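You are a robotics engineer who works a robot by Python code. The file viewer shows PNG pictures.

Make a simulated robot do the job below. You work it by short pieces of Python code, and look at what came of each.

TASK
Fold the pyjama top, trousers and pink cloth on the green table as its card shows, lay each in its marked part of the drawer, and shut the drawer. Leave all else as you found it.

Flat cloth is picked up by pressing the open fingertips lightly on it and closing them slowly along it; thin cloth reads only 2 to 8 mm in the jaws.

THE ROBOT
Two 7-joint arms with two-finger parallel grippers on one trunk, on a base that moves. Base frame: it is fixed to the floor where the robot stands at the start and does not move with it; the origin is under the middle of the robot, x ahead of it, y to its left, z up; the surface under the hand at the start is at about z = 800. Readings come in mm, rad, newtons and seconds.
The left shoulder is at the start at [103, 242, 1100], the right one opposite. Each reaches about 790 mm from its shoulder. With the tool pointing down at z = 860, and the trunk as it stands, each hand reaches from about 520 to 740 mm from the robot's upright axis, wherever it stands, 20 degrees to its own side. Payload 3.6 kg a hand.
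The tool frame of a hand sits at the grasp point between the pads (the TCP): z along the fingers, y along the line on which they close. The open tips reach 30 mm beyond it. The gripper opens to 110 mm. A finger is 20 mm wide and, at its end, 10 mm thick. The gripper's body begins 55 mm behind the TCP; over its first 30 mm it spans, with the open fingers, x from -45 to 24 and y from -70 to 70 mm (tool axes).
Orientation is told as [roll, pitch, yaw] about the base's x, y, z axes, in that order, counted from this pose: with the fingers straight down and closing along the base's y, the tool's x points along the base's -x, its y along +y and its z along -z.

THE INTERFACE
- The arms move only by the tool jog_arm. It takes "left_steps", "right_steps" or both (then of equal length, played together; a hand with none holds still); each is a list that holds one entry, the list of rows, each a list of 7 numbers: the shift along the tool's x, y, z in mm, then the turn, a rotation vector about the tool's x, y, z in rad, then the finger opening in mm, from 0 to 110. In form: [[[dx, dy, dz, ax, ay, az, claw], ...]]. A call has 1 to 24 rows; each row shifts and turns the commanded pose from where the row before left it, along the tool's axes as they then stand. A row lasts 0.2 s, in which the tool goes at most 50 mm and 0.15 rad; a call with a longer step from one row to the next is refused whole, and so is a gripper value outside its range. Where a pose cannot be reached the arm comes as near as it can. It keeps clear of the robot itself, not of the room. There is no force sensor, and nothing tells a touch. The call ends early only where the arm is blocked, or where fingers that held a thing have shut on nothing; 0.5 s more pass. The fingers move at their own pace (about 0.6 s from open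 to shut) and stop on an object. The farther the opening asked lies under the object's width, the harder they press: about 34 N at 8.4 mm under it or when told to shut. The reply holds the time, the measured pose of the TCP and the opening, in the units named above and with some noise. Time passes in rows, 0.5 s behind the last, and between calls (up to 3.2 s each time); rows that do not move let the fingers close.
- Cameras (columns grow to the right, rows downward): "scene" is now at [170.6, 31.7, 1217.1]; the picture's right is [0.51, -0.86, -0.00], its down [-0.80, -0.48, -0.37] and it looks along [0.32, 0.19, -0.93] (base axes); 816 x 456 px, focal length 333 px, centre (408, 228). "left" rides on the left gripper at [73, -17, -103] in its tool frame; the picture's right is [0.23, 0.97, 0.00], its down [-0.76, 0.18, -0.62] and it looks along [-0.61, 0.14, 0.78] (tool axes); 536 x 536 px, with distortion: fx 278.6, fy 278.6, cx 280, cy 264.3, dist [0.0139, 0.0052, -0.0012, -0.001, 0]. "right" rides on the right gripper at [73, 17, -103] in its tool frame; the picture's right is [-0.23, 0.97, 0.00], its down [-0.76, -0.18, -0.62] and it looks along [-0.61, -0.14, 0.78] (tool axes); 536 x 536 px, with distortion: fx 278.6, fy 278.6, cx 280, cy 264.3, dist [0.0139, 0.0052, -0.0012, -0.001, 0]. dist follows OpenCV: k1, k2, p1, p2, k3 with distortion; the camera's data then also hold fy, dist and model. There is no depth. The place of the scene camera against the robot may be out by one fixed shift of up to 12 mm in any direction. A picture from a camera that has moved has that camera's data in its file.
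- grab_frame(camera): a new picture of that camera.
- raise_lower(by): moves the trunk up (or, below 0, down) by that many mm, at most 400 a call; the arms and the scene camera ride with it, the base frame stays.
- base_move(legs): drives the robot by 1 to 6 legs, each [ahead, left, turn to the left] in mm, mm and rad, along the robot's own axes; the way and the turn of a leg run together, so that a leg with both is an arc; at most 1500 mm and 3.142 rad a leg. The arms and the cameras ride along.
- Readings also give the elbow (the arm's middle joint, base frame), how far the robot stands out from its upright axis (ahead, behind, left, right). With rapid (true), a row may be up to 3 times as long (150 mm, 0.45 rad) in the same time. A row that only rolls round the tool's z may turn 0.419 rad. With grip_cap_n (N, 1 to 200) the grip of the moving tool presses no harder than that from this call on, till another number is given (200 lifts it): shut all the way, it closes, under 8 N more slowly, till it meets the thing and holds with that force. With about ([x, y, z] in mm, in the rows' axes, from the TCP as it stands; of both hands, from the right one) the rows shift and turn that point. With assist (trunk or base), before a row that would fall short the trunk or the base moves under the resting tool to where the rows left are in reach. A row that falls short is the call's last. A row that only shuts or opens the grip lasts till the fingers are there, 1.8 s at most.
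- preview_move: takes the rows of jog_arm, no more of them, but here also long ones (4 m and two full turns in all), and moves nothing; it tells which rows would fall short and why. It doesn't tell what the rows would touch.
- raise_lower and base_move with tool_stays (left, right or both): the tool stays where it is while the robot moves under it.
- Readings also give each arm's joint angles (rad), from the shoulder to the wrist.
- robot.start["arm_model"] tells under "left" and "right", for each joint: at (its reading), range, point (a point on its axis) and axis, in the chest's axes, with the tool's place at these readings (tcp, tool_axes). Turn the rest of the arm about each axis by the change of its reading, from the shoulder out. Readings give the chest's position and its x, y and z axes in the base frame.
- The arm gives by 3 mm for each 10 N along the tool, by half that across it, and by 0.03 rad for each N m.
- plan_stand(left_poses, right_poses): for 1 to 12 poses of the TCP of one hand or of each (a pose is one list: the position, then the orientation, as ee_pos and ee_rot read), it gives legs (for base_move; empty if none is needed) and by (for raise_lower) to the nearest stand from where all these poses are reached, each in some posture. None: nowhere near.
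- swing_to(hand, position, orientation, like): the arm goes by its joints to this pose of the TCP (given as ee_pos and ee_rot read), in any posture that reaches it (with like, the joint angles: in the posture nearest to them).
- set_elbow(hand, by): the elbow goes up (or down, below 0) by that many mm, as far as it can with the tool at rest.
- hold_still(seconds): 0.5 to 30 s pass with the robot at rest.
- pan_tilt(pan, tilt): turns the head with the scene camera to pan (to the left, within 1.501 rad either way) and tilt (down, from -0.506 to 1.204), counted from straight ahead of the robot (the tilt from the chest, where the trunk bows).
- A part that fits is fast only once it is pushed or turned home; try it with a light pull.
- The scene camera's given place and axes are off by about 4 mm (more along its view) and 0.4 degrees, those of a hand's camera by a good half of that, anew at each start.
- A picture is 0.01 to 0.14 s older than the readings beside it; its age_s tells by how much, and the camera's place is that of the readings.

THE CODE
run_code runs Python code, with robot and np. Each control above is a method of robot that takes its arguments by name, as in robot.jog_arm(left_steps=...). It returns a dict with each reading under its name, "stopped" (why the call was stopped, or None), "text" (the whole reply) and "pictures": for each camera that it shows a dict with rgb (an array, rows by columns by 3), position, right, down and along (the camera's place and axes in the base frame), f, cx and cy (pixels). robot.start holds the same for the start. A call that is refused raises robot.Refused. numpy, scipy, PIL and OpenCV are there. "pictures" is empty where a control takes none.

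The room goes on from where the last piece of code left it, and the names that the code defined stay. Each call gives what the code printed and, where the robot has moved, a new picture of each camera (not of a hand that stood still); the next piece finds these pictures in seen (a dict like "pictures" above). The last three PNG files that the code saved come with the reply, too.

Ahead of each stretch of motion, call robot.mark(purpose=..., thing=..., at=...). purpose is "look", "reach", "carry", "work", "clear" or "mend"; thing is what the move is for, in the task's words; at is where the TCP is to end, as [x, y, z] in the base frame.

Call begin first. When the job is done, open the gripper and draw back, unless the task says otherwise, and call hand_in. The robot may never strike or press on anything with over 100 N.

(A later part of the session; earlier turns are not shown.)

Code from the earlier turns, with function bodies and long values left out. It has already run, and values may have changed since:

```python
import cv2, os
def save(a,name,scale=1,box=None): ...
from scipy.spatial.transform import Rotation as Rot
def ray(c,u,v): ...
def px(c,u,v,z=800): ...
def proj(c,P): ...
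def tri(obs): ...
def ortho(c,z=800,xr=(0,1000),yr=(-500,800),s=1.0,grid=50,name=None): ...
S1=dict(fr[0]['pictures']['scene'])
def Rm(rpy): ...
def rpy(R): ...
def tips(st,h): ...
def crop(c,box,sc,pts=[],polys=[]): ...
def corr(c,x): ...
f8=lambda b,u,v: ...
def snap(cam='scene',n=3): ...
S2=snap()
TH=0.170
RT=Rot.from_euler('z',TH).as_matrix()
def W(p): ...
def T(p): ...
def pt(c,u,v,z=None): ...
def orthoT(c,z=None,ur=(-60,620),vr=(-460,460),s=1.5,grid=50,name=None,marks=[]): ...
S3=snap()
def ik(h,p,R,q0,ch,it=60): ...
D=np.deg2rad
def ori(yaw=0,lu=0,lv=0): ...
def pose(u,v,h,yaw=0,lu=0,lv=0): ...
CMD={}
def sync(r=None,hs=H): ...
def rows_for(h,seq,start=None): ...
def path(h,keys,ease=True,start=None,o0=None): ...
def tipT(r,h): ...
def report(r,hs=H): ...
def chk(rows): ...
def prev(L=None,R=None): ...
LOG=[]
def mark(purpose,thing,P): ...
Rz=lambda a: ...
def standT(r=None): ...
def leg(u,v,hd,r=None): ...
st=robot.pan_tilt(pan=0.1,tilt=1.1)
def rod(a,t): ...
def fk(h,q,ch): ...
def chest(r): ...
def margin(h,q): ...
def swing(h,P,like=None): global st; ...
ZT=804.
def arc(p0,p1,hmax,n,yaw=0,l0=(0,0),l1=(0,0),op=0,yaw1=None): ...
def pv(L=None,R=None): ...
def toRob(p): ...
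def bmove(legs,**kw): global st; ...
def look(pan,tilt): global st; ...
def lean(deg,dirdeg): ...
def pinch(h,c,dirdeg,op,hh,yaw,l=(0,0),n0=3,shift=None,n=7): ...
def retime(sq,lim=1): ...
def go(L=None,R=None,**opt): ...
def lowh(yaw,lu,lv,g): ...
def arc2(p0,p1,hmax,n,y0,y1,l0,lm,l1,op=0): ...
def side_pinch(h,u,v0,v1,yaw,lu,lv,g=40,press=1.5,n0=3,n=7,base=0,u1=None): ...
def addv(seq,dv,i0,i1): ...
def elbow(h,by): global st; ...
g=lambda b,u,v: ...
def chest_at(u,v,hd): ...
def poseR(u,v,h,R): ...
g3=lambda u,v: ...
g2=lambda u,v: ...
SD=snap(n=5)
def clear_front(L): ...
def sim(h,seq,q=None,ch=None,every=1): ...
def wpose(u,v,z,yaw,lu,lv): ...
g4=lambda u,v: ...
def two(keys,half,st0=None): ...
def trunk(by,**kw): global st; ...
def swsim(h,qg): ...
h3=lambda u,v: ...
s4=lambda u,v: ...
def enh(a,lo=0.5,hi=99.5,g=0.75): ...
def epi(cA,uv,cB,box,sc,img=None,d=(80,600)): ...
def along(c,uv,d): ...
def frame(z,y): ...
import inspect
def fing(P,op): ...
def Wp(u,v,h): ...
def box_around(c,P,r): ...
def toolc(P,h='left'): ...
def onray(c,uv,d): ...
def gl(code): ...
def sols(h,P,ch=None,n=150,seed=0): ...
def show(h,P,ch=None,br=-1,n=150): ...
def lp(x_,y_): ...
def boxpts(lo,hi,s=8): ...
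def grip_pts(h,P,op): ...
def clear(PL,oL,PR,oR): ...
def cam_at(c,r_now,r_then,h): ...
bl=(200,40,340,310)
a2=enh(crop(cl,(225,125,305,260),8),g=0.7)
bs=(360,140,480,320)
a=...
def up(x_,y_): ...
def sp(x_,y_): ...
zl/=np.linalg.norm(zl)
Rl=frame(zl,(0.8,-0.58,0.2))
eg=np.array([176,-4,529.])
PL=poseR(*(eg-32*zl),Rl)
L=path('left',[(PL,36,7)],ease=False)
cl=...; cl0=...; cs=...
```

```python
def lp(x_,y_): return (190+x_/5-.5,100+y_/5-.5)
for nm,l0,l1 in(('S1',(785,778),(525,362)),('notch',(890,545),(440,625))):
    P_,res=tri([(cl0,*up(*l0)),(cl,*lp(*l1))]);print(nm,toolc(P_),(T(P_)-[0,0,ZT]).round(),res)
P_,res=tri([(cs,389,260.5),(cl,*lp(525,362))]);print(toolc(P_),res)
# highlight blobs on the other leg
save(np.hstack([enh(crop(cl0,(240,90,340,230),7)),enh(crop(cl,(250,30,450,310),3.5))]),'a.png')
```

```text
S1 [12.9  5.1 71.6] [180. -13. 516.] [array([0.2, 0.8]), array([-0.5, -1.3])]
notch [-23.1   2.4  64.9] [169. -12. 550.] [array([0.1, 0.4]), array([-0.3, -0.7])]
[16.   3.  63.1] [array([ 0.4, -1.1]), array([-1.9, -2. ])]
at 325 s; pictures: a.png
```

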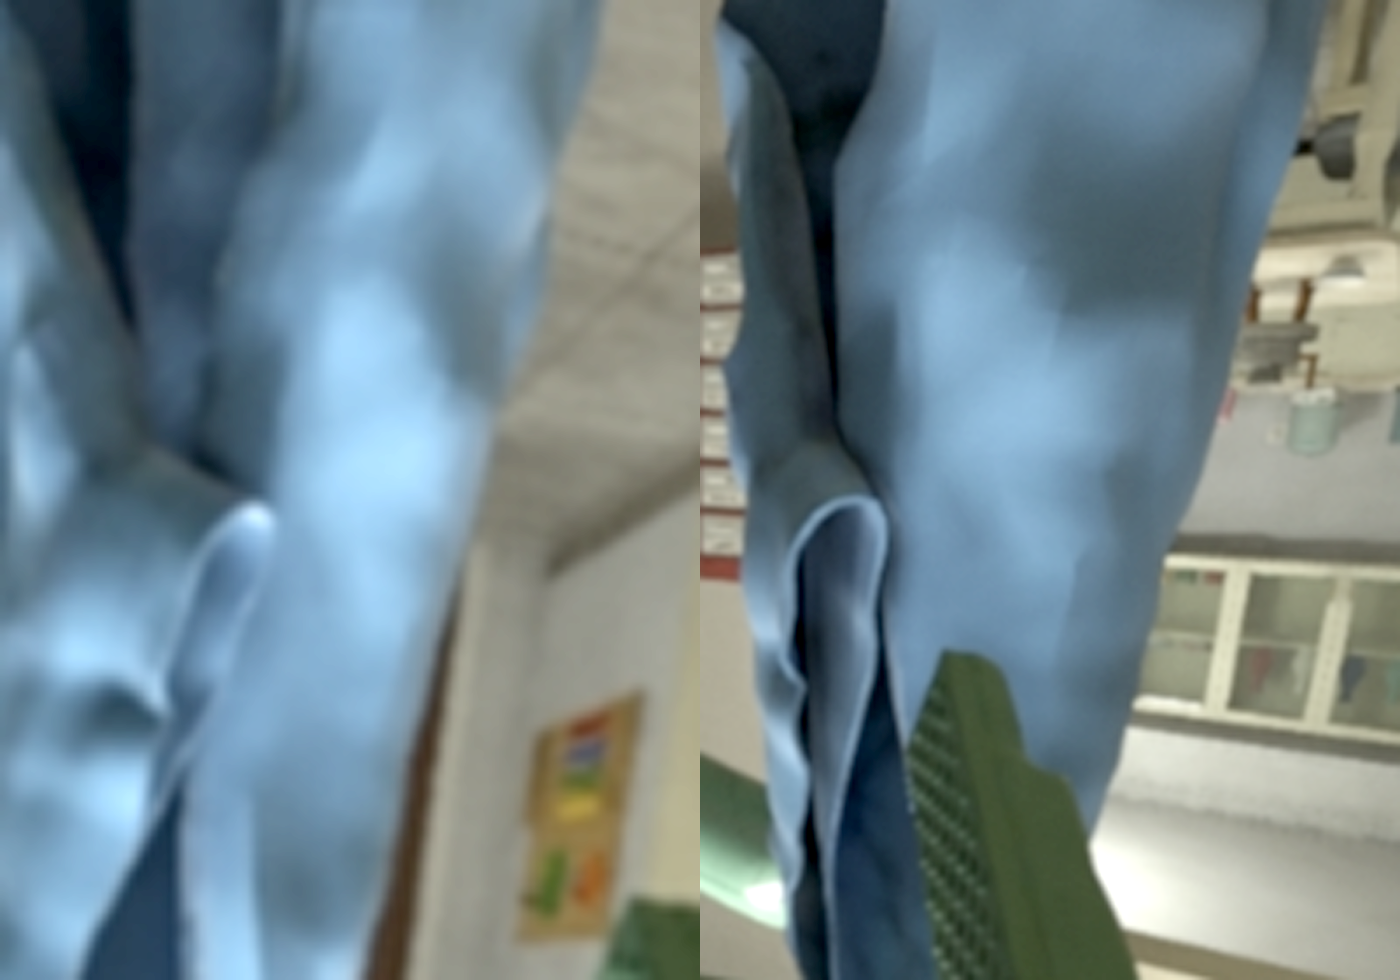

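```python
sync(hs=['left'])
pL,RL=CMD['left']
Pg=(pL+RL@np.array([2,-3,60.]),RL);Pp=(pL+RL@np.array([2,-3,24.]),RL)
L=path('left',[(Pp,32,2),(Pg,32,4)])
if pv(L=L):
    go(L=L)
    cl1=cl;cs=snap('scene',5);cl=snap('left',5)
    Pm=(np.array(st['left_ee_pos']),Rm(st['left_ee_rot']))
    save(np.hstack([enh(crop(cl,(190,120,370,320),5)),enh(crop(cs,(330,190,450,324),7.463,polys=fing(Pm,32)))[:1000]]),'a.png')
```

```text
left tip [161.5 -25.1 517.5] open 31.8 err [ 0.7 -0.4 -0.4] [0.    0.001 0.   ] q [ 1.03  0.23 -0.73  1.24  2.69 -2.01 -0.75] elb [  33.  293. 1309.]
["left joints allow a turn about the tool's z of: [2.967, -4.014]"]
at 328 s; pictures: scene, left, a.png
```

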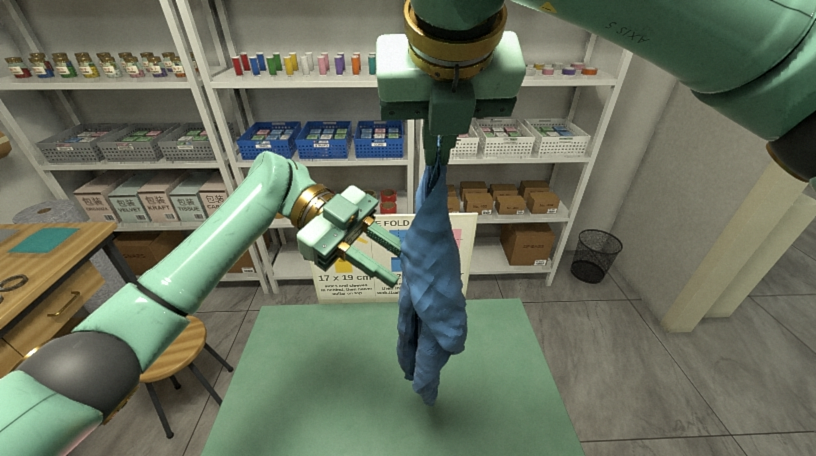

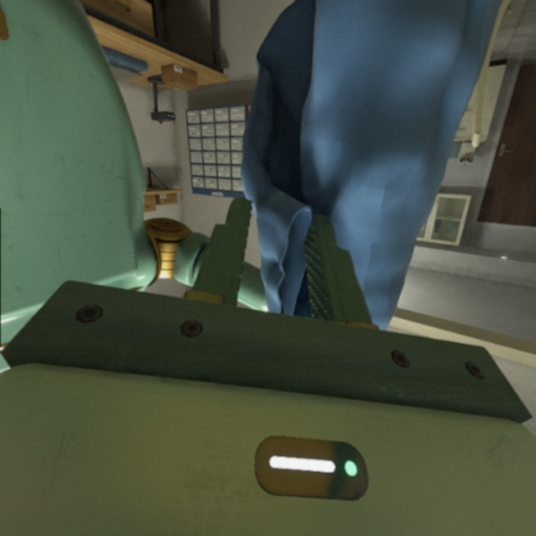

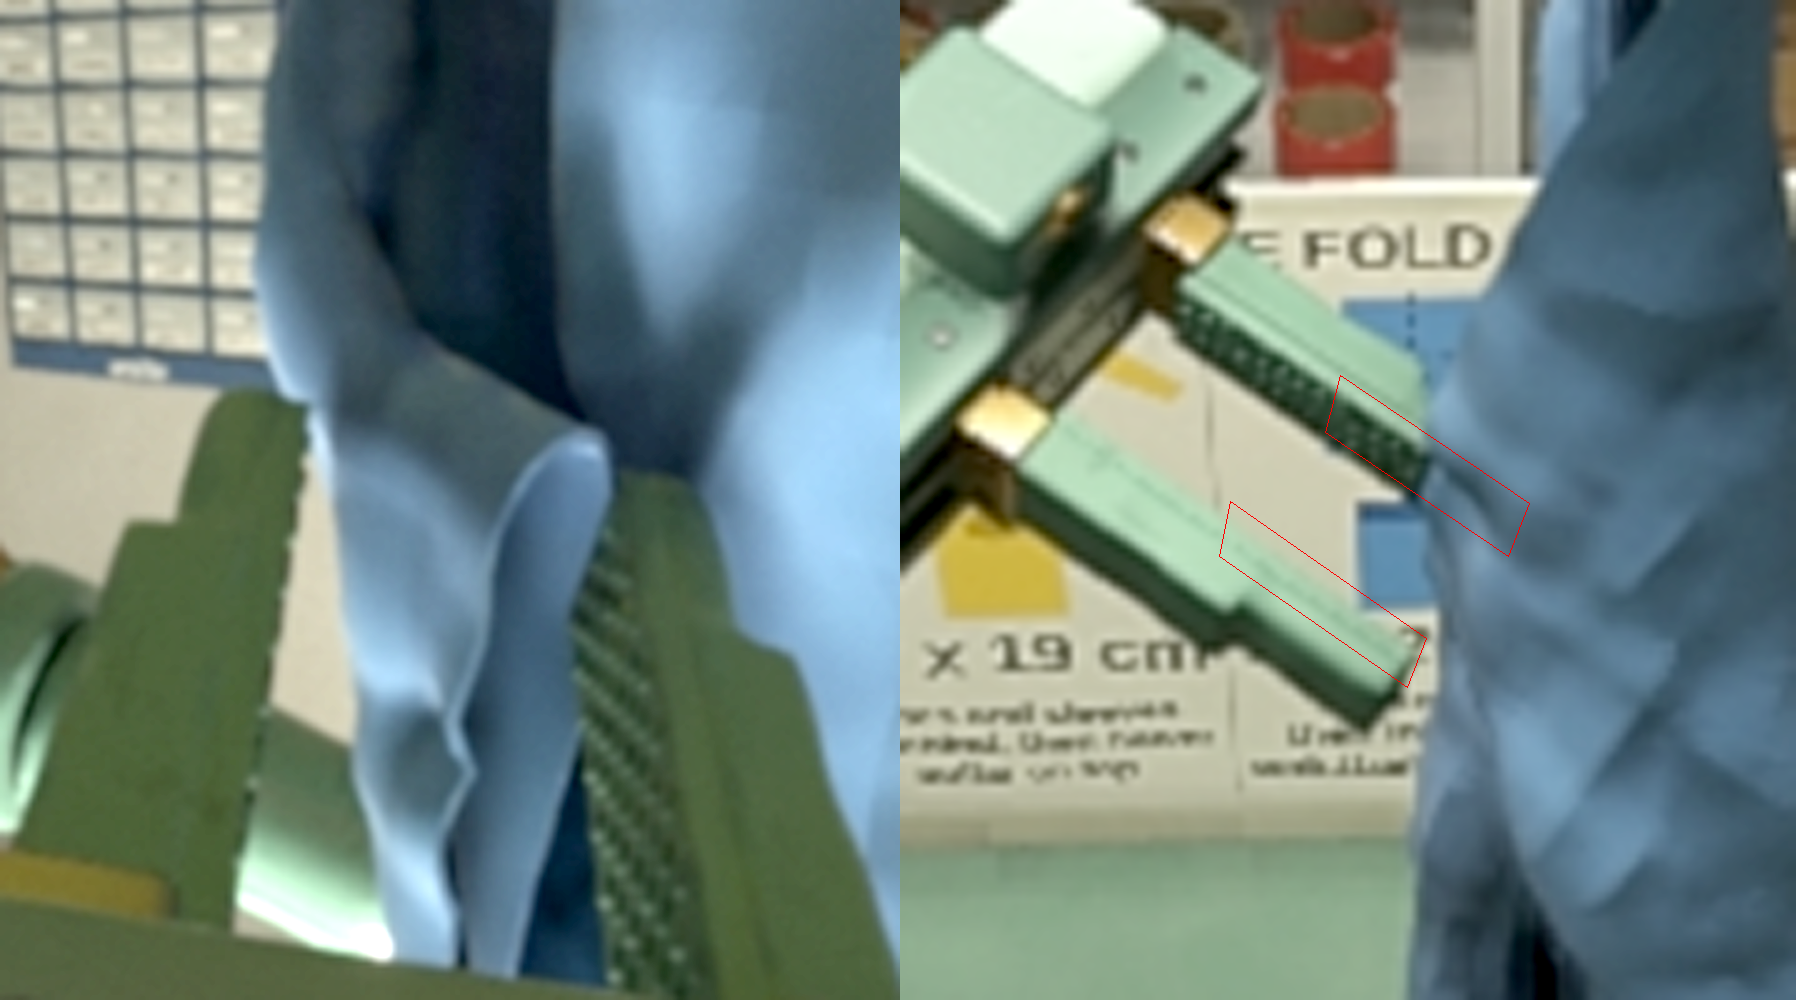

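```python
P_,res=tri([(cs,399.5,259.5),(cl,306.5,207.5)]);tc=toolc(P_);print(tc,res)
pL,RL=CMD['left']
dz=float(np.clip(tc[2]-8,2,10))
Pg=(pL+RL@np.array([1,8,dz]),RL)
go(L=path('left',[(Pg,12,3),(None,0,1),(None,0,1)]))
cl=snap('left',5);cs=snap('scene',4)
save(np.hstack([enh(crop(cl,(190,120,370,320),5)),enh(crop(cs,(330,190,450,324),7.463))[:1000]]),'a.png')
```

```text
[13.8 10.5 15.2] [array([-0.4,  2.5]), array([4.4, 5.4])]
left tip [164.2 -34.2 516.3] open 1.9 err [ 0.3  0.7 -0.1] [-0.001  0.003  0.002] q [ 1.04  0.21 -0.73  1.21  2.67 -2.   -0.76] elb [  36.  286. 1310.]
["left joints allow a turn about the tool's z of: [2.793, -4.014]"]
at 330 s; pictures: scene, left, a.png
```

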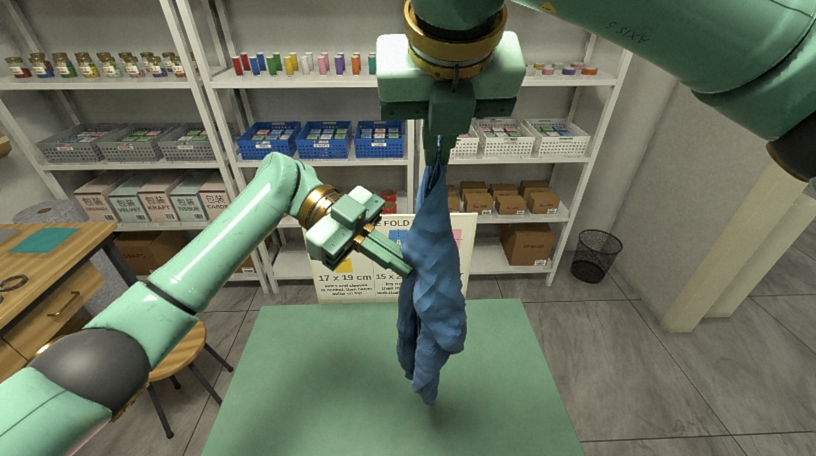

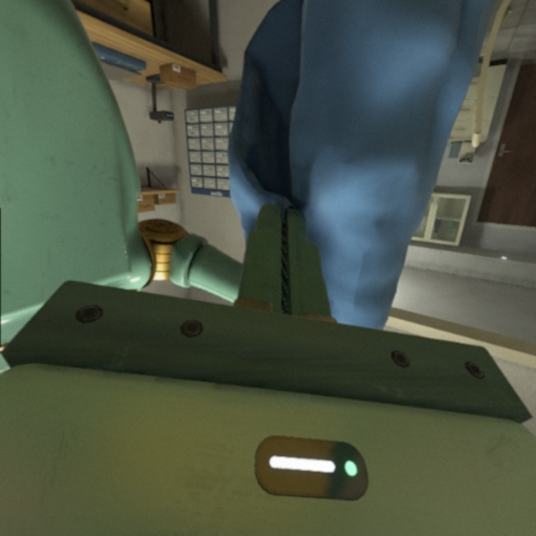

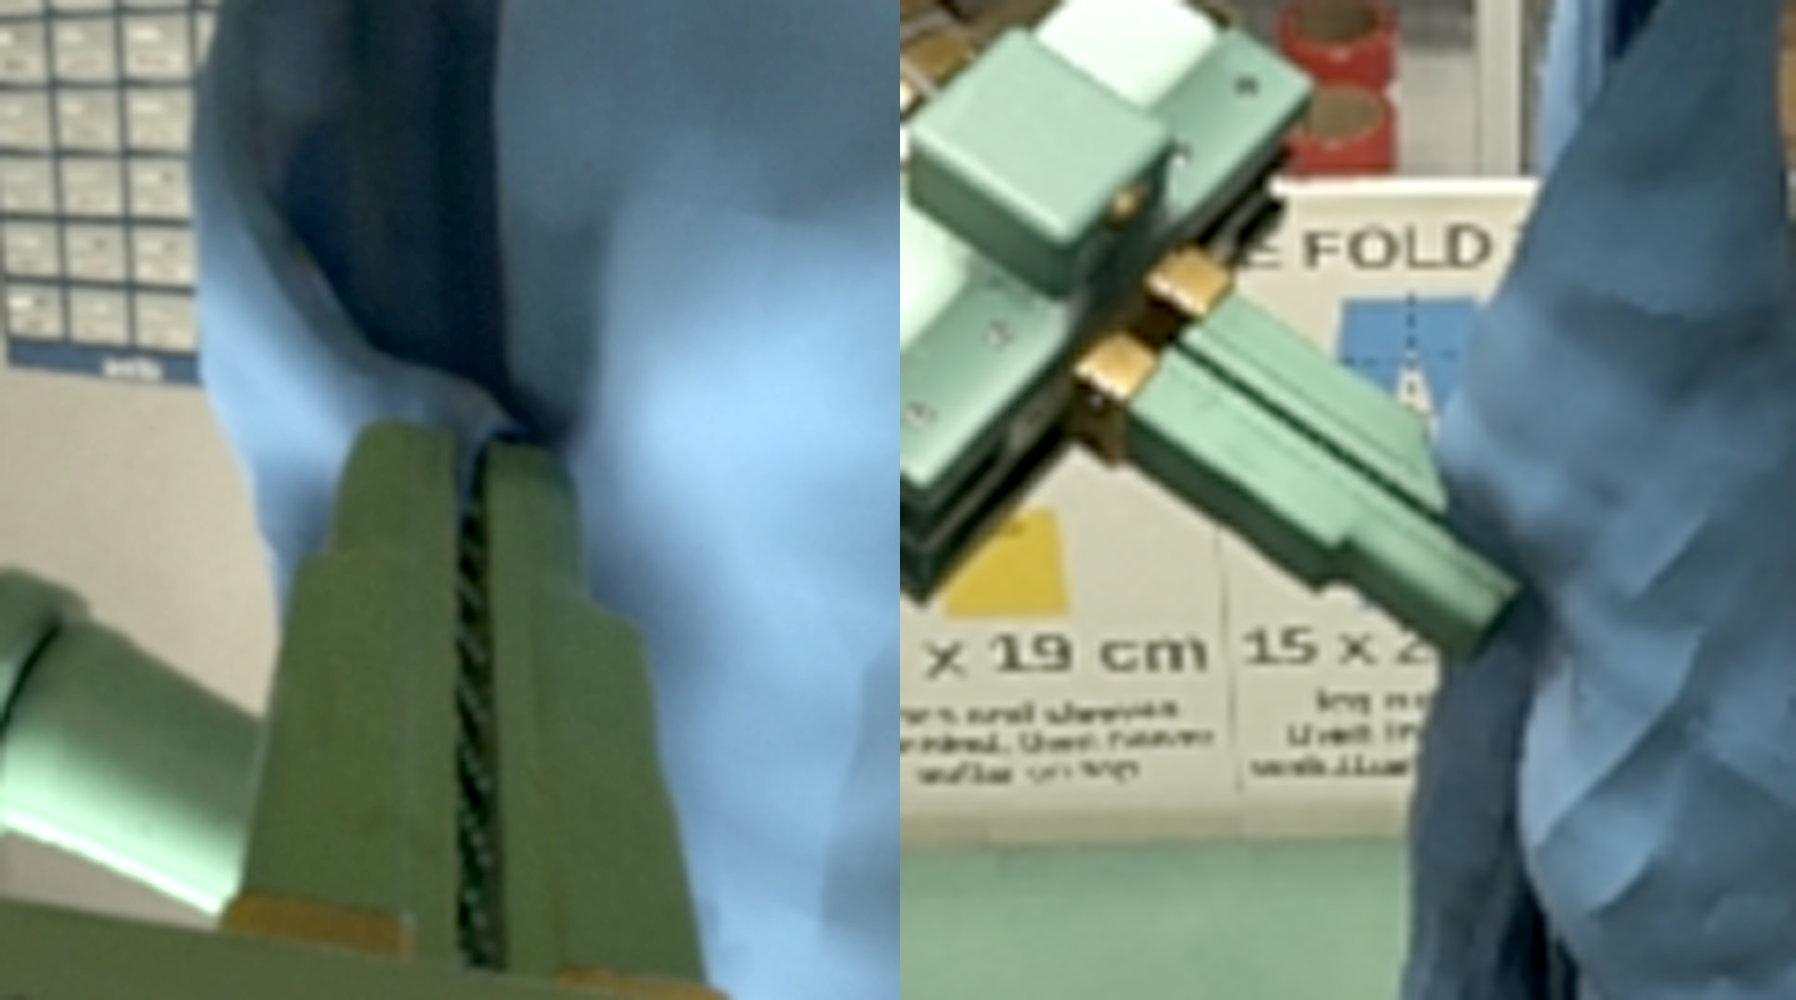

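```python
def lines(c):
    a=np.ascontiguousarray(np.asarray(c['rgb']).astype(np.uint8)).copy()
    for (u_,v_) in((0,-405),(0,412),(562,412),(562,-405)):
        q=proj(c,np.array([W([u_,v_,z_]) for z_ in np.linspace(0,ZT,12)]));cv2.polylines(a,[np.round(q).astype(np.int32)],False,(255,0,0),1)
    return a
save(np.vstack([np.hstack([lines(S1),lines(S3)]),np.hstack([lines(S2),lines(SD)])]),'a.png')
```

```text
at 330 s; pictures: a.png
```

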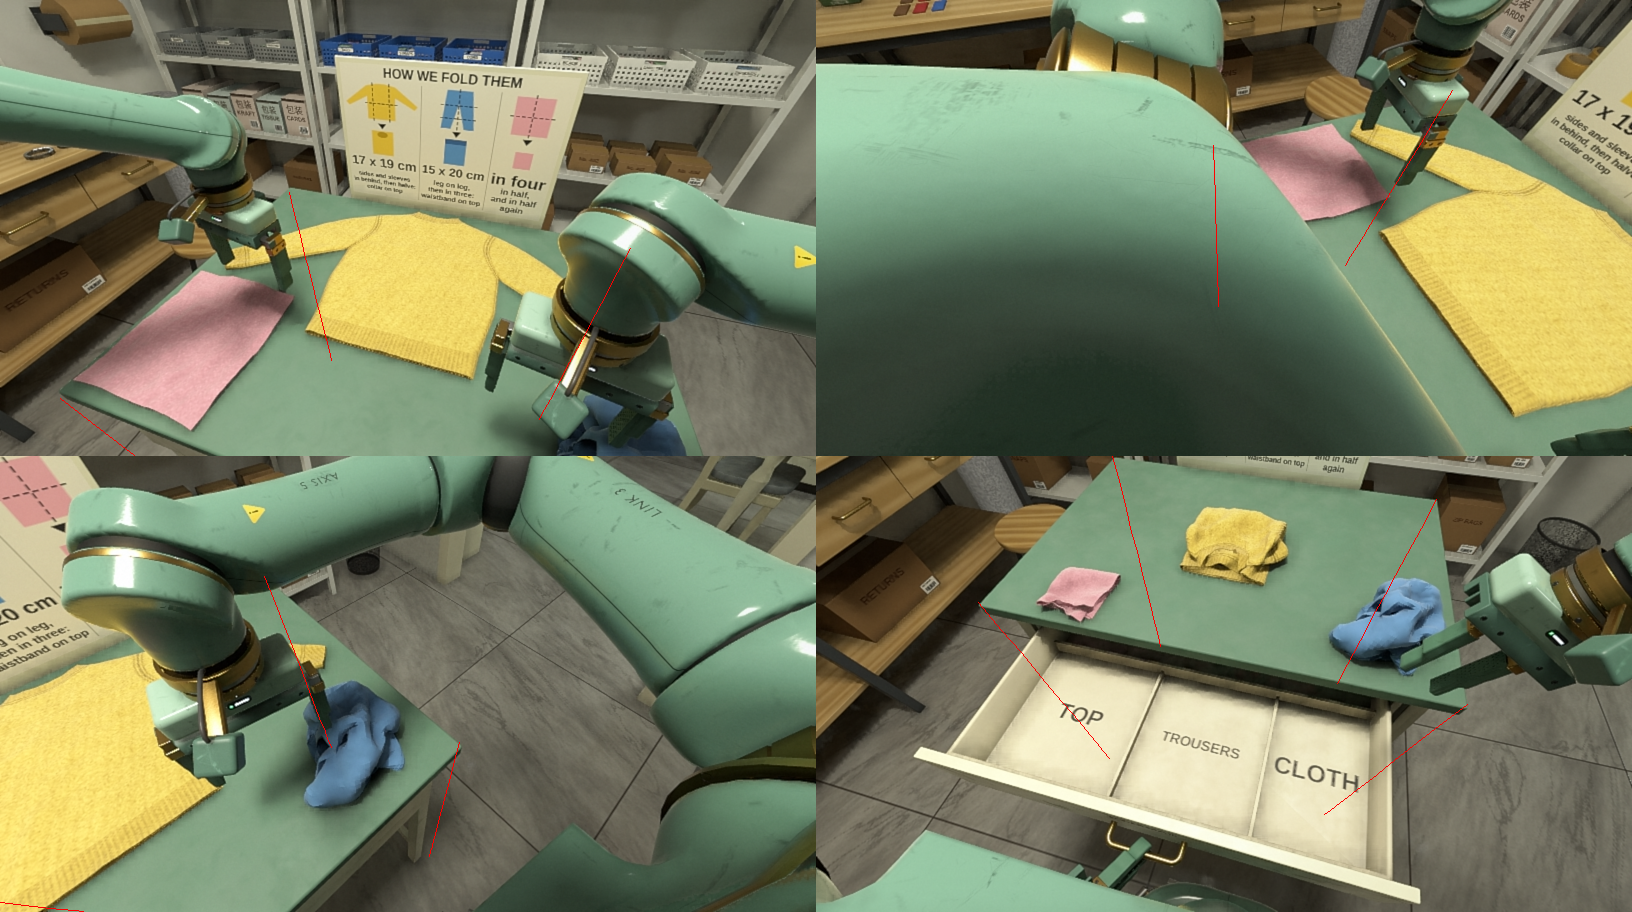

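```python
sync()
pL,RL=CMD['left']
Lk=[((pL-22*RL[:,2]+[0,0,6],RL),None,2),(pose(188,40,575,-112,*lean(56,72)),None,4),(pose(150,120,636,-75,*lean(30,110)),None,7)]
Rk=[(None,None,1),(pose(190,-56,655,170,*lean(22,200)),None,5),(pose(195,-24,642,150,*lean(22,240)),None,7)]
L=path('left',Lk);Rsq=path('right',Rk)
sim('left',L,every=3);sim('right',Rsq,every=3)
def tp(P): return T(P[0]+30*P[1][:,2])-[0,0,ZT]
def gd(Pl,Pr): return np.linalg.norm(Pl[0]+16*Pl[1][:,2]-Pr[0]-12*Pr[1][:,2])
print([round(gd(l_[0],r_[0])) for l_,r_ in zip(L,Rsq)],gd(CMD['left'],CMD['right']))
ok=pv(L=L,R=Rsq);print(ok,[clear(L[i][0],2,Rsq[i][0],4).round() for i in range(len(Rsq))])
if ok:
    mark('work','trousers',Lk[-1][0]);go(L=L,R=Rsq)
    cs=snap('scene',5);save(enh(crop(cs,(230,90,530,456),3)),'s.png')
```

```text
0 [ 1.06  0.21 -0.72  1.18  2.7  -2.04 -0.75] 0.3 [  38.  286. 1316.] [ 280.  150. 1398.]
3 [ 1.14  0.36 -0.77  1.33  2.66 -1.94 -0.58] 0.0 [  39.  332. 1343.] [ 266.  189. 1452.]
6 [ 1.28  0.54 -0.84  1.52  2.56 -1.84 -0.29] 0.0 [  31.  382. 1386.] [ 229.  222. 1523.]
9 [ 1.44  0.69 -0.93  1.72  2.46 -1.81  0.07] 0.0 [  14.  421. 1432.] [ 175.  233. 1582.]
12 [ 1.67  0.79 -1.07  1.9   2.45 -1.88  0.49] 0.0 [  -5.  444. 1485.] [ 112.  223. 1630.]
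0 [ 1.88  0.34 -1.25  1.76  2.33 -2.38 -0.88] 0.0 [  47. -322. 1549.] [  86.  -57. 1658.]
3 [ 1.85  0.37 -1.21  1.72  2.35 -2.32 -0.85] 0.1 [  48. -330. 1541.] [ 102.  -73. 1663.]
6 [ 1.81  0.39 -1.17  1.68  2.36 -2.25 -0.81] 0.1 [  49. -336. 1531.] [ 119.  -88. 1663.]
9 [ 1.78  0.38 -1.15  1.62  2.37 -2.17 -0.73] 0.1 [  51. -335. 1522.] [ 137.  -94. 1659.]
12 [ 1.74  0.36 -1.13  1.57  2.35 -2.08 -0.66] 0.2 [  55. -329. 1511.] [ 154.  -95. 1650.]
[156, 152, 147, 142, 140, 141, 143, 145, 148, 151, 154, 158, 163] 159.79473586281122
True [np.float64(89.0), np.float64(92.0), np.float64(94.0), np.float64(100.0), np.float64(100.0), np.float64(100.0), np.float64(102.0), np.float64(105.0), np.float64(104.0), np.float64(100.0), np.float64(98.0), np.float64(98.0), np.float64(100.0)]
left tip [149.1 120.2 636.4] open 1.9 err [-1.  -0.   0.5] [ 0.006 -0.002  0.004] q [ 1.64  0.78 -1.03  1.91  2.45 -1.92  0.53] elb [  -2.  441. 1480.]
right tip [194.3 -24.1 642.2] open 3.3 err [-0.6 -0.2  0.2] [ 0.004  0.003 -0.002] q [ 1.75  0.37 -1.15  1.58  2.36 -2.06 -0.66] elb [  55. -332. 1514.]
["left joints allow a turn about the tool's z of: [4.189, -3.316]", "right joints allow a turn about the tool's z of: [4.363, -2.793]"]
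at 335 s; pictures: scene, right, left, s.png
```

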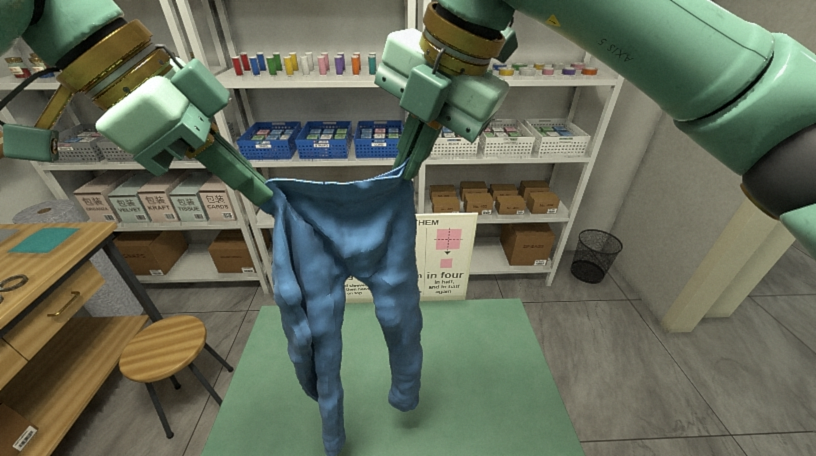

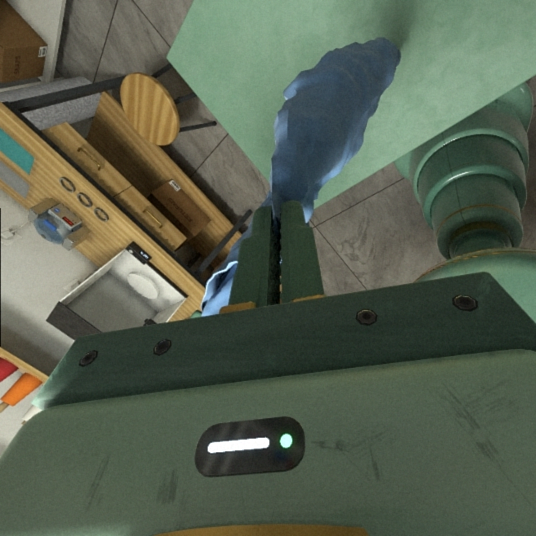

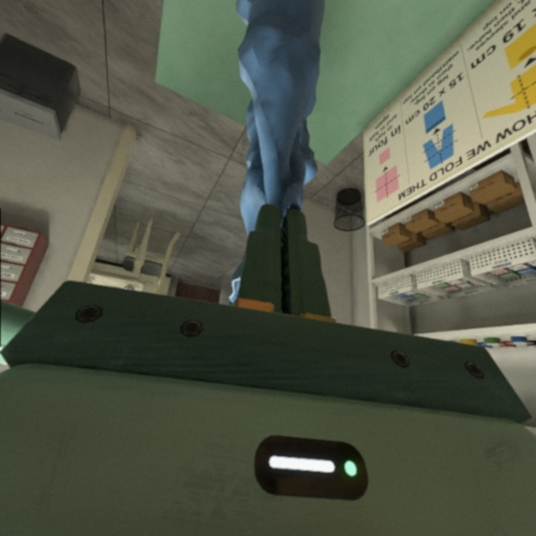

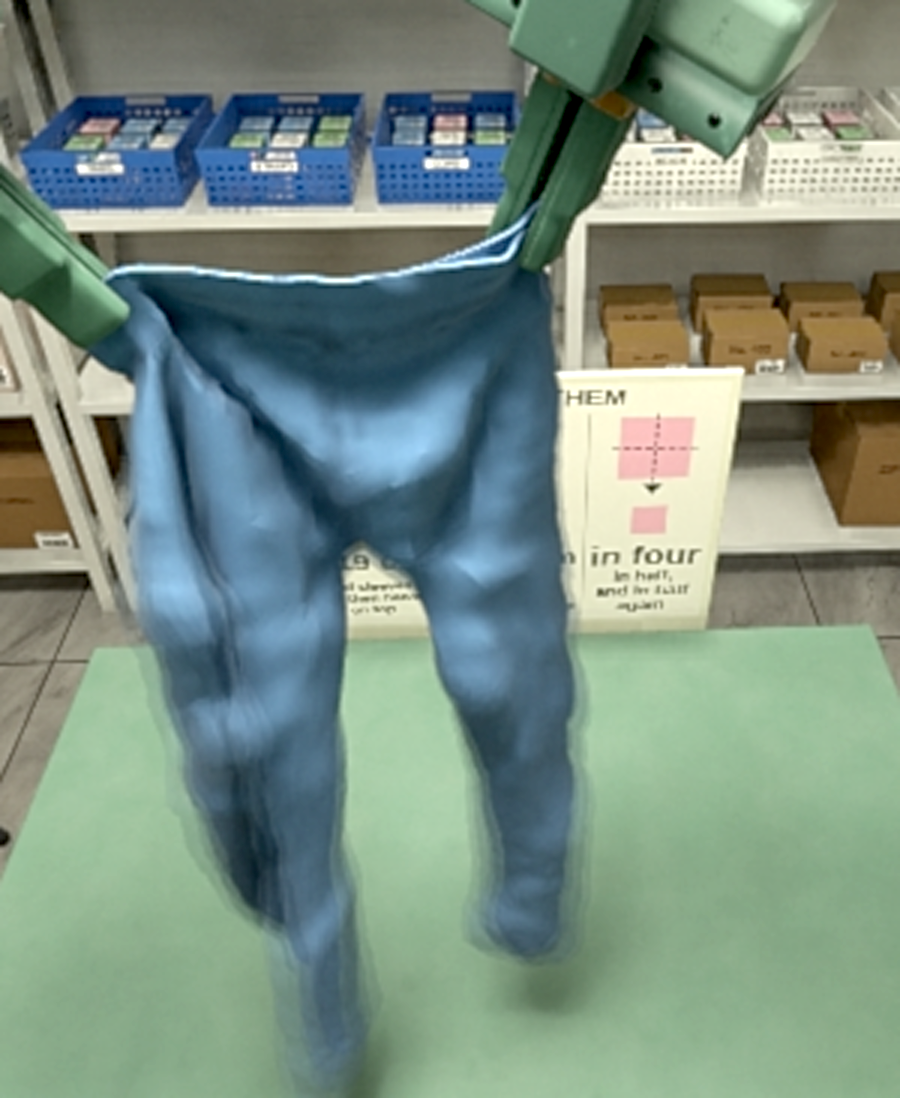

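```python
cs=snap('scene',6);cl=snap('left',6);cr=snap('right',6)
save(enh(crop(cs,(250,150,450,456),4),g=0.65),'s.png')
save(np.hstack([enh(crop(cl,(200,0,380,300),4),g=0.65)[::-1,::-1],enh(crop(cr,(230,0,430,300),4),g=0.65)[::-1,::-1]]),'a.png')
```

```text
at 338 s; pictures: s.png, a.png
```

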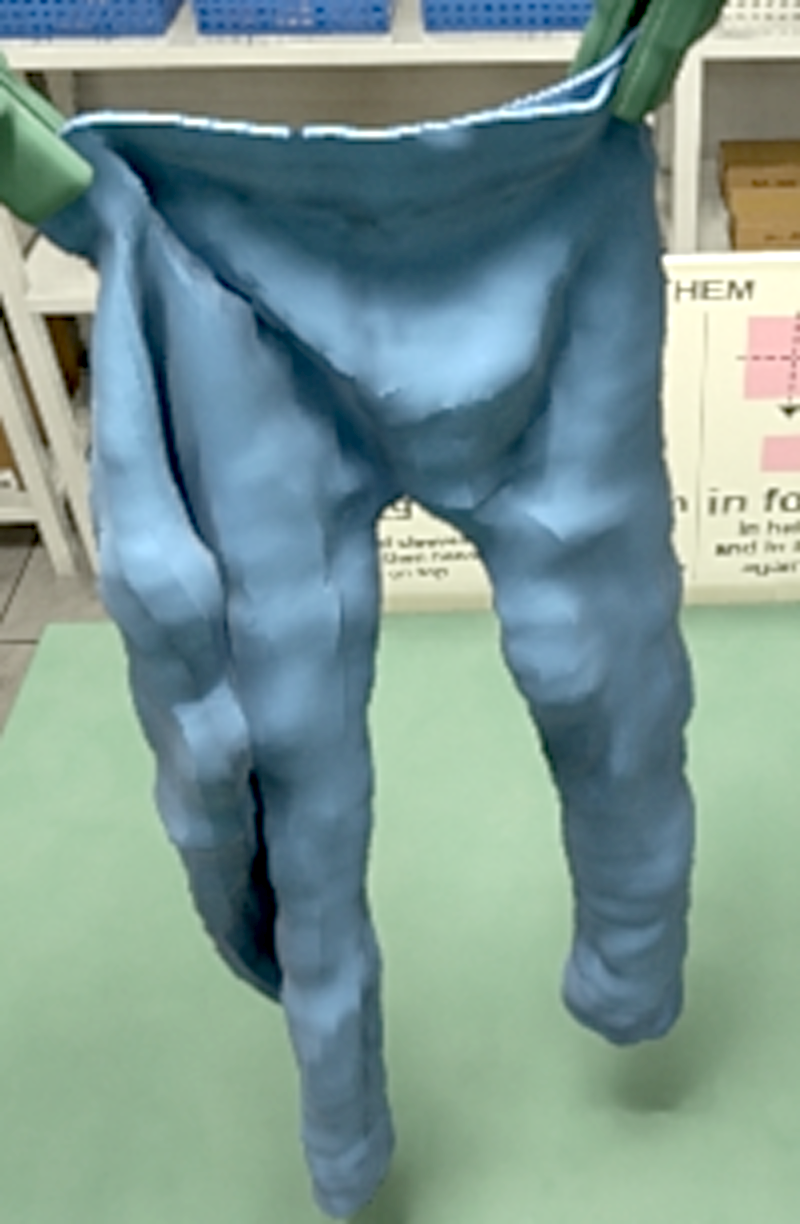

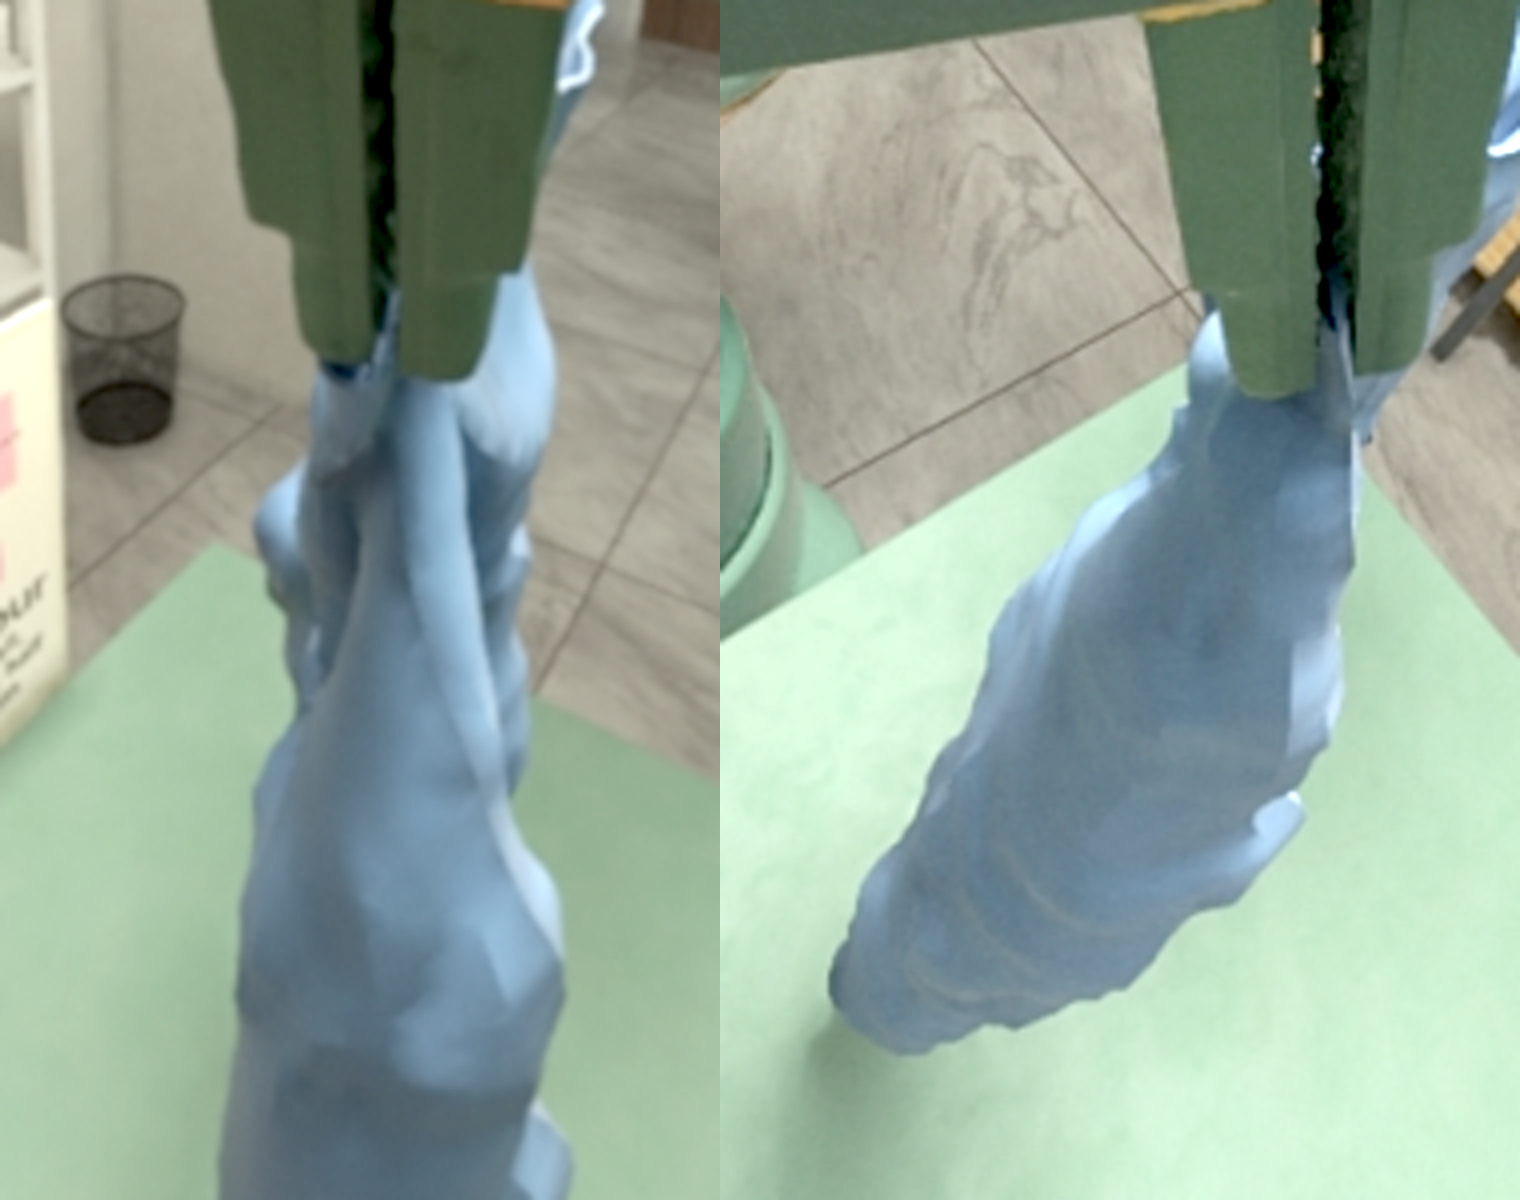

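```python
sync()
Lk=[(pose(100,150,645,-38,*lean(20,128)),None,6),(pose(62,140,650,0,*lean(14,165)),None,6)]
Rk=[(pose(208,35,648,158,*lean(28,240)),None,6),(pose(226,140,650,180,*lean(32,248)),None,6)]
L=path('left',Lk);Rsq=path('right',Rk)
def fixd(L,Rsq,d0,d1):
    out=[];n=len(L)
    for i,((Pl,o),(Pr,_)) in enumerate(zip(L,Rsq)):
        a_=Pl[0]+16*Pl[1][:,2];b_=Pr[0]+12*Pr[1][:,2];d=np.linalg.norm(a_-b_);dd=d0+(d1-d0)*(i+1)/n
        out.append(((Pl[0]+(a_-b_)/d*(dd-d),Pl[1]),o))
    return out
L=fixd(L,Rsq,163,165)
sim('left',L,every=3);sim('right',Rsq,every=3);print(tp(L[-1][0]))
ok=pv(L=L,R=Rsq);print(ok,[clear(L[i][0],2,Rsq[i][0],4).round() for i in range(len(Rsq))])
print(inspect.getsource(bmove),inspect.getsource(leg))
if ok:
    mark('carry','trousers',Rk[-1][0]);go(L=L,R=Rsq)
```

```text
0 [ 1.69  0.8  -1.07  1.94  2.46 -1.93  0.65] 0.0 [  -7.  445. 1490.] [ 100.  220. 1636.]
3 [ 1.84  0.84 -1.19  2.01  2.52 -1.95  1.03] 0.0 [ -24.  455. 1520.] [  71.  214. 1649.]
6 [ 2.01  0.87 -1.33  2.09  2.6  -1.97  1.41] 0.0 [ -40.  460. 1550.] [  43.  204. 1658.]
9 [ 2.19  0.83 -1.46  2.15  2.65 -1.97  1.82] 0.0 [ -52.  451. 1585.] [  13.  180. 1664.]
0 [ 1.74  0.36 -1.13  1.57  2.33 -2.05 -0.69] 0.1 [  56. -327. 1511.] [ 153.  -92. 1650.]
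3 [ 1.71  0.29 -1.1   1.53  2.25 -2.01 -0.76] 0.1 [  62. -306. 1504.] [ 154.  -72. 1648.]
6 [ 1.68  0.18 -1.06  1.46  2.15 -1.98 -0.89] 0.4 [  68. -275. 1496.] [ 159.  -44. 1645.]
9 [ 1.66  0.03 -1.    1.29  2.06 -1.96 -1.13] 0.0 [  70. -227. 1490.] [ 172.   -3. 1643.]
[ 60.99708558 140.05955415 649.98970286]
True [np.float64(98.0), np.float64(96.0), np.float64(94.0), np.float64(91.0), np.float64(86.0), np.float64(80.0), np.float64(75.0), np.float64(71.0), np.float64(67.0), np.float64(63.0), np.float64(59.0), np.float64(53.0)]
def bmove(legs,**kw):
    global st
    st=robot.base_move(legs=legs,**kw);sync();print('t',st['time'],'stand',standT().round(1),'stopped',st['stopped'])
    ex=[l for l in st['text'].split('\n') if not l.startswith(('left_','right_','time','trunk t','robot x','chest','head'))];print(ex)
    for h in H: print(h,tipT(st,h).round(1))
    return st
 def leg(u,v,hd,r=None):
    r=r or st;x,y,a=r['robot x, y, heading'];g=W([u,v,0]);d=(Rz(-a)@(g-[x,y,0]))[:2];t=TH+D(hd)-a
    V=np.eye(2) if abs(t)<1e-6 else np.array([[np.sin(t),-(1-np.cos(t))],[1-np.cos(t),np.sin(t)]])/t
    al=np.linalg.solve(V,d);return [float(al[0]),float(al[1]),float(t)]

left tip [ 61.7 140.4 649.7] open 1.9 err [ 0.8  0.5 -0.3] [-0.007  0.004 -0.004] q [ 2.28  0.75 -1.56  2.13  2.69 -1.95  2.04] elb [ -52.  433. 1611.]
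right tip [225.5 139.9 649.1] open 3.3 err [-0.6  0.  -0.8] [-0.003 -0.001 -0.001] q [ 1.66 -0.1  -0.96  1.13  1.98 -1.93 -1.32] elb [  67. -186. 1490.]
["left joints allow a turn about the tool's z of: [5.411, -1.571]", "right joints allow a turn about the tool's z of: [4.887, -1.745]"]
at 341 s; pictures: scene, right, left
```

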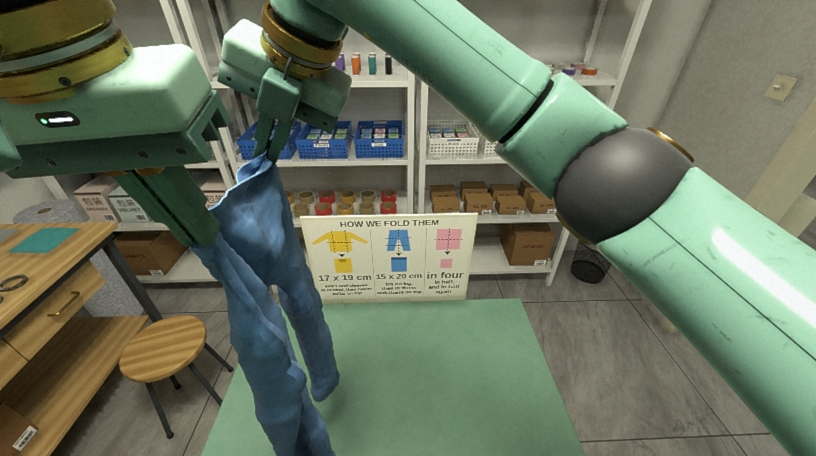

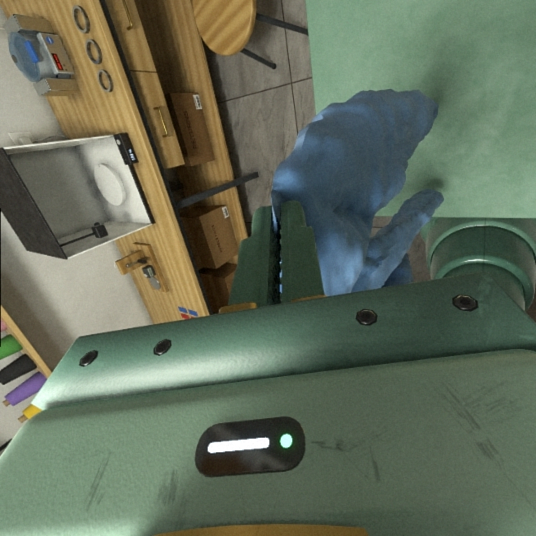

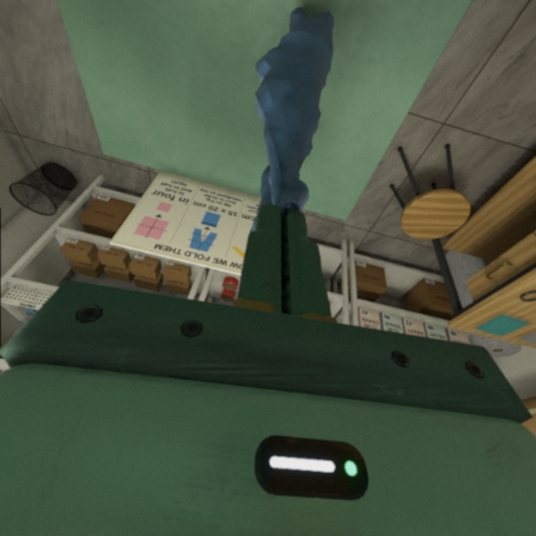

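```python
s0=standT();print(s0)
l1=leg(-298,70,0)
fake=dict(st);g_=W([-298,70,0]);fake['robot x, y, heading']=[g_[0],g_[1],TH]
l2=leg(-305,368,0,fake);print(l1,l2)
mark('carry','trousers',W([185,512,ZT+680]))
bmove([l1,l2])
cs=snap('scene',3);cl=snap('left',3);cr=snap('right',3)
```

```text
[-2.63519602e+02 -3.67003912e+00  5.72957795e-02]
[-34.443559775775626, 73.68727318144676, -0.0010000000000000009] [-6.999999999999966, 297.99999999999994, 0.0]
t 345.9 stand [-3.055e+02  3.675e+02 -1.000e-01] stopped None
['stands out: [560.0, 280.0, 500.0, 300.0]']
left [ 21.5 506.1 650. ]
right [185.7 504.7 648.9]
at 350 s; pictures: scene, right, left
```

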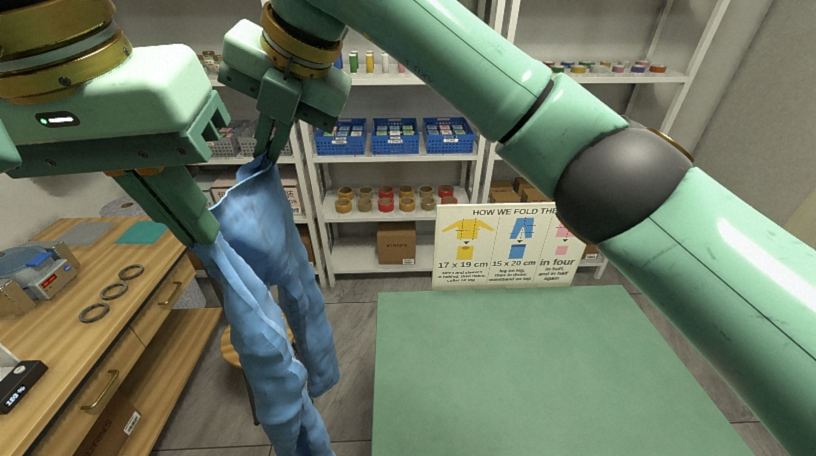

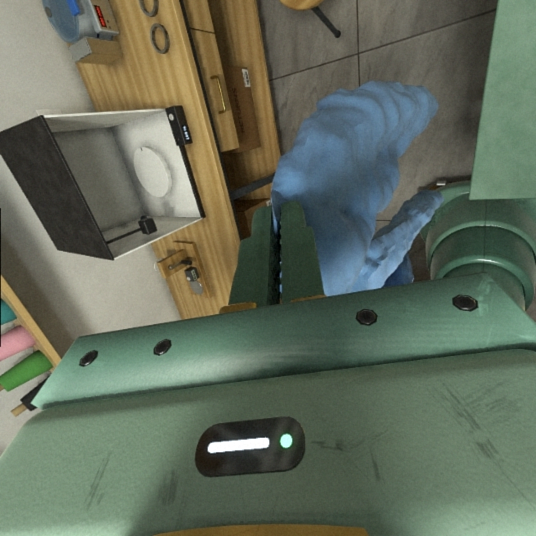

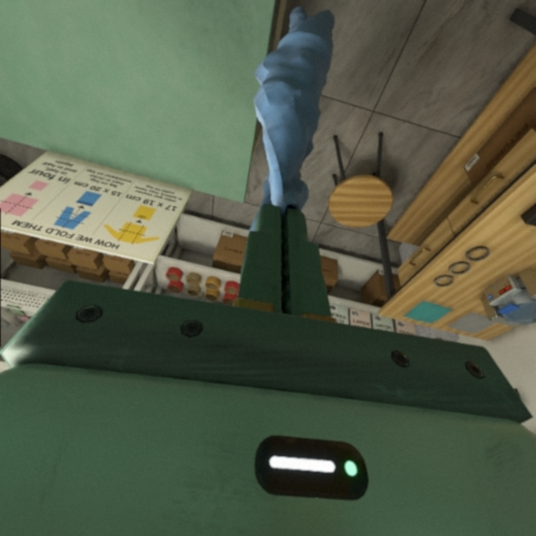

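```python
def relchest(r):
    x_,y_,a_=r['robot x, y, heading'];cp,cR=chest(r);return Rz(-a_)@(cp-[x_,y_,0]),Rz(-a_)@cR
seenz={}
for r_ in LOG:
    p_,R_=relchest(r_);seenz[int(round(p_[2]/20))]=(p_,R_)
for k_ in sorted(seenz): print(seenz[k_][0].round(),np.degrees(np.arcsin(-seenz[k_][1][2,0])).round(1))
def chest_for(u,v,hd,z):
    ks=sorted(seenz);zs=[seenz[k_][0][2] for k_ in ks]
    x_=np.interp(z,zs,[seenz[k_][0][0] for k_ in ks]);pt_=np.interp(z,zs,[np.arcsin(-seenz[k_][1][2,0]) for k_ in ks])
    Rb=Rz(TH+D(hd));return W([u,v,0])+Rb@np.array([x_,0,z]),Rb@Rot.from_rotvec([0,pt_,0]).as_matrix()
for z in(1104,1170):
  for vb,vh,ll,lr in((368,470,(-18,-12),(-18,-30)),(0,100,(-18,-12),(-18,-30)),(0,-100,(-18,-10),(-10,-25)),(0,-270,(-20,10),(-5,-25)),(-60,-270,(-20,-5),(-5,-25))):
    ch_=chest_for(-305,vb,0,z);PL=pose(125,vh,30,0,*ll);PR=pose(290,vh,30,180,*lr)
    ql,el,pl=ik('left',*PL,[.6,.5,-.6,1.9,2,-1.6,1.5],ch_,200);qr,er,pr=ik('right',*PR,[.9,.2,-.9,1.3,1.8,-1.6,-1.5],ch_,200)
    print(z,vb,vh,'L',ql.round(2),round(el),(T(pl[3])-[0,0,ZT]).round(),'R',qr.round(2),round(er),(T(pr[3])-[0,0,ZT]).round(),clear(PL,2,PR,3).round())
```

```text
[ 8.800e+01 -1.000e+00  1.103e+03] 13.5
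[  31.    2. 1261.] 5.1
[   4.    2. 1451.] 0.7
1104 368 470 L [ 1.5   0.43 -1.5   2.21  2.04 -2.54  2.7 ] 0 [ 84. 712. 208.] R [ 1.2   0.06 -0.99  1.43  1.29 -1.55 -1.63] 0 [ 68. 132. 131.] 44.0
1104 0 100 L [ 1.5   0.42 -1.5   2.21  2.04 -2.54  2.71] 0 [ 85. 342. 208.] R [ 1.2   0.07 -0.99  1.43  1.29 -1.56 -1.63] 0 [  68. -238.  130.] 44.0
1104 0 -100 L [ 1.5  -0.21 -1.51  1.59  1.96 -2.49  2.68] 0 [ 87. 149. 208.] R [ 1.15  0.49 -0.81  1.6   1.73 -1.81 -1.76] 0 [  41. -369.  138.] 67.0
1104 0 -270 L [ 1.52 -0.38 -1.53  1.23  1.46 -1.8   2.28] 70 [ 79.  99. 268.] R [ 1.11  0.75 -0.64  1.44  2.02 -1.97 -2.06] 0 [   1. -441.  159.] 87.0
1104 -60 -270 L [ 1.5  -0.38 -1.49  1.25  1.67 -2.21  2.44] 60 [ 78.  38. 259.] R [ 1.13  0.66 -0.7   1.5   1.96 -1.94 -1.94] 0 [  17. -478.  152.] 85.0
1170 368 470 L [ 1.15  0.42 -1.4   2.06  1.7  -2.5   2.45] 0 [ 26. 711. 201.] R [ 1.07  0.01 -0.98  1.2   1.19 -1.35 -1.87] 0 [ 32. 148. 181.] 44.0
1170 0 100 L [ 1.15  0.41 -1.4   2.06  1.7  -2.5   2.45] 0 [ 27. 341. 201.] R [ 1.07  0.01 -0.98  1.21  1.19 -1.35 -1.87] 0 [  32. -222.  180.] 44.0
1170 0 -100 L [ 1.2  -0.2  -1.46  1.45  1.6  -2.4   2.42] 0 [ 37. 150. 211.] R [ 1.02  0.41 -0.82  1.4   1.58 -1.65 -1.99] 0 [  12. -348.  184.] 67.0
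1170 0 -270 L [ 1.17 -0.38 -1.41  1.09  1.13 -1.77  2.07] 81 [ 35.  98. 256.] R [ 1.01  0.64 -0.65  1.22  1.86 -1.83 -2.29] 0 [ -13. -414.  205.] 87.0
1170 -60 -270 L [ 1.35 -0.38 -1.63  1.1   1.51 -1.98  2.27] 68 [ 13.  39. 213.] R [ 1.02  0.56 -0.71  1.29  1.8  -1.79 -2.17] 0 [  -2. -453.  198.] 85.0
at 350 s; pictures: none, as the robot has not moved
```

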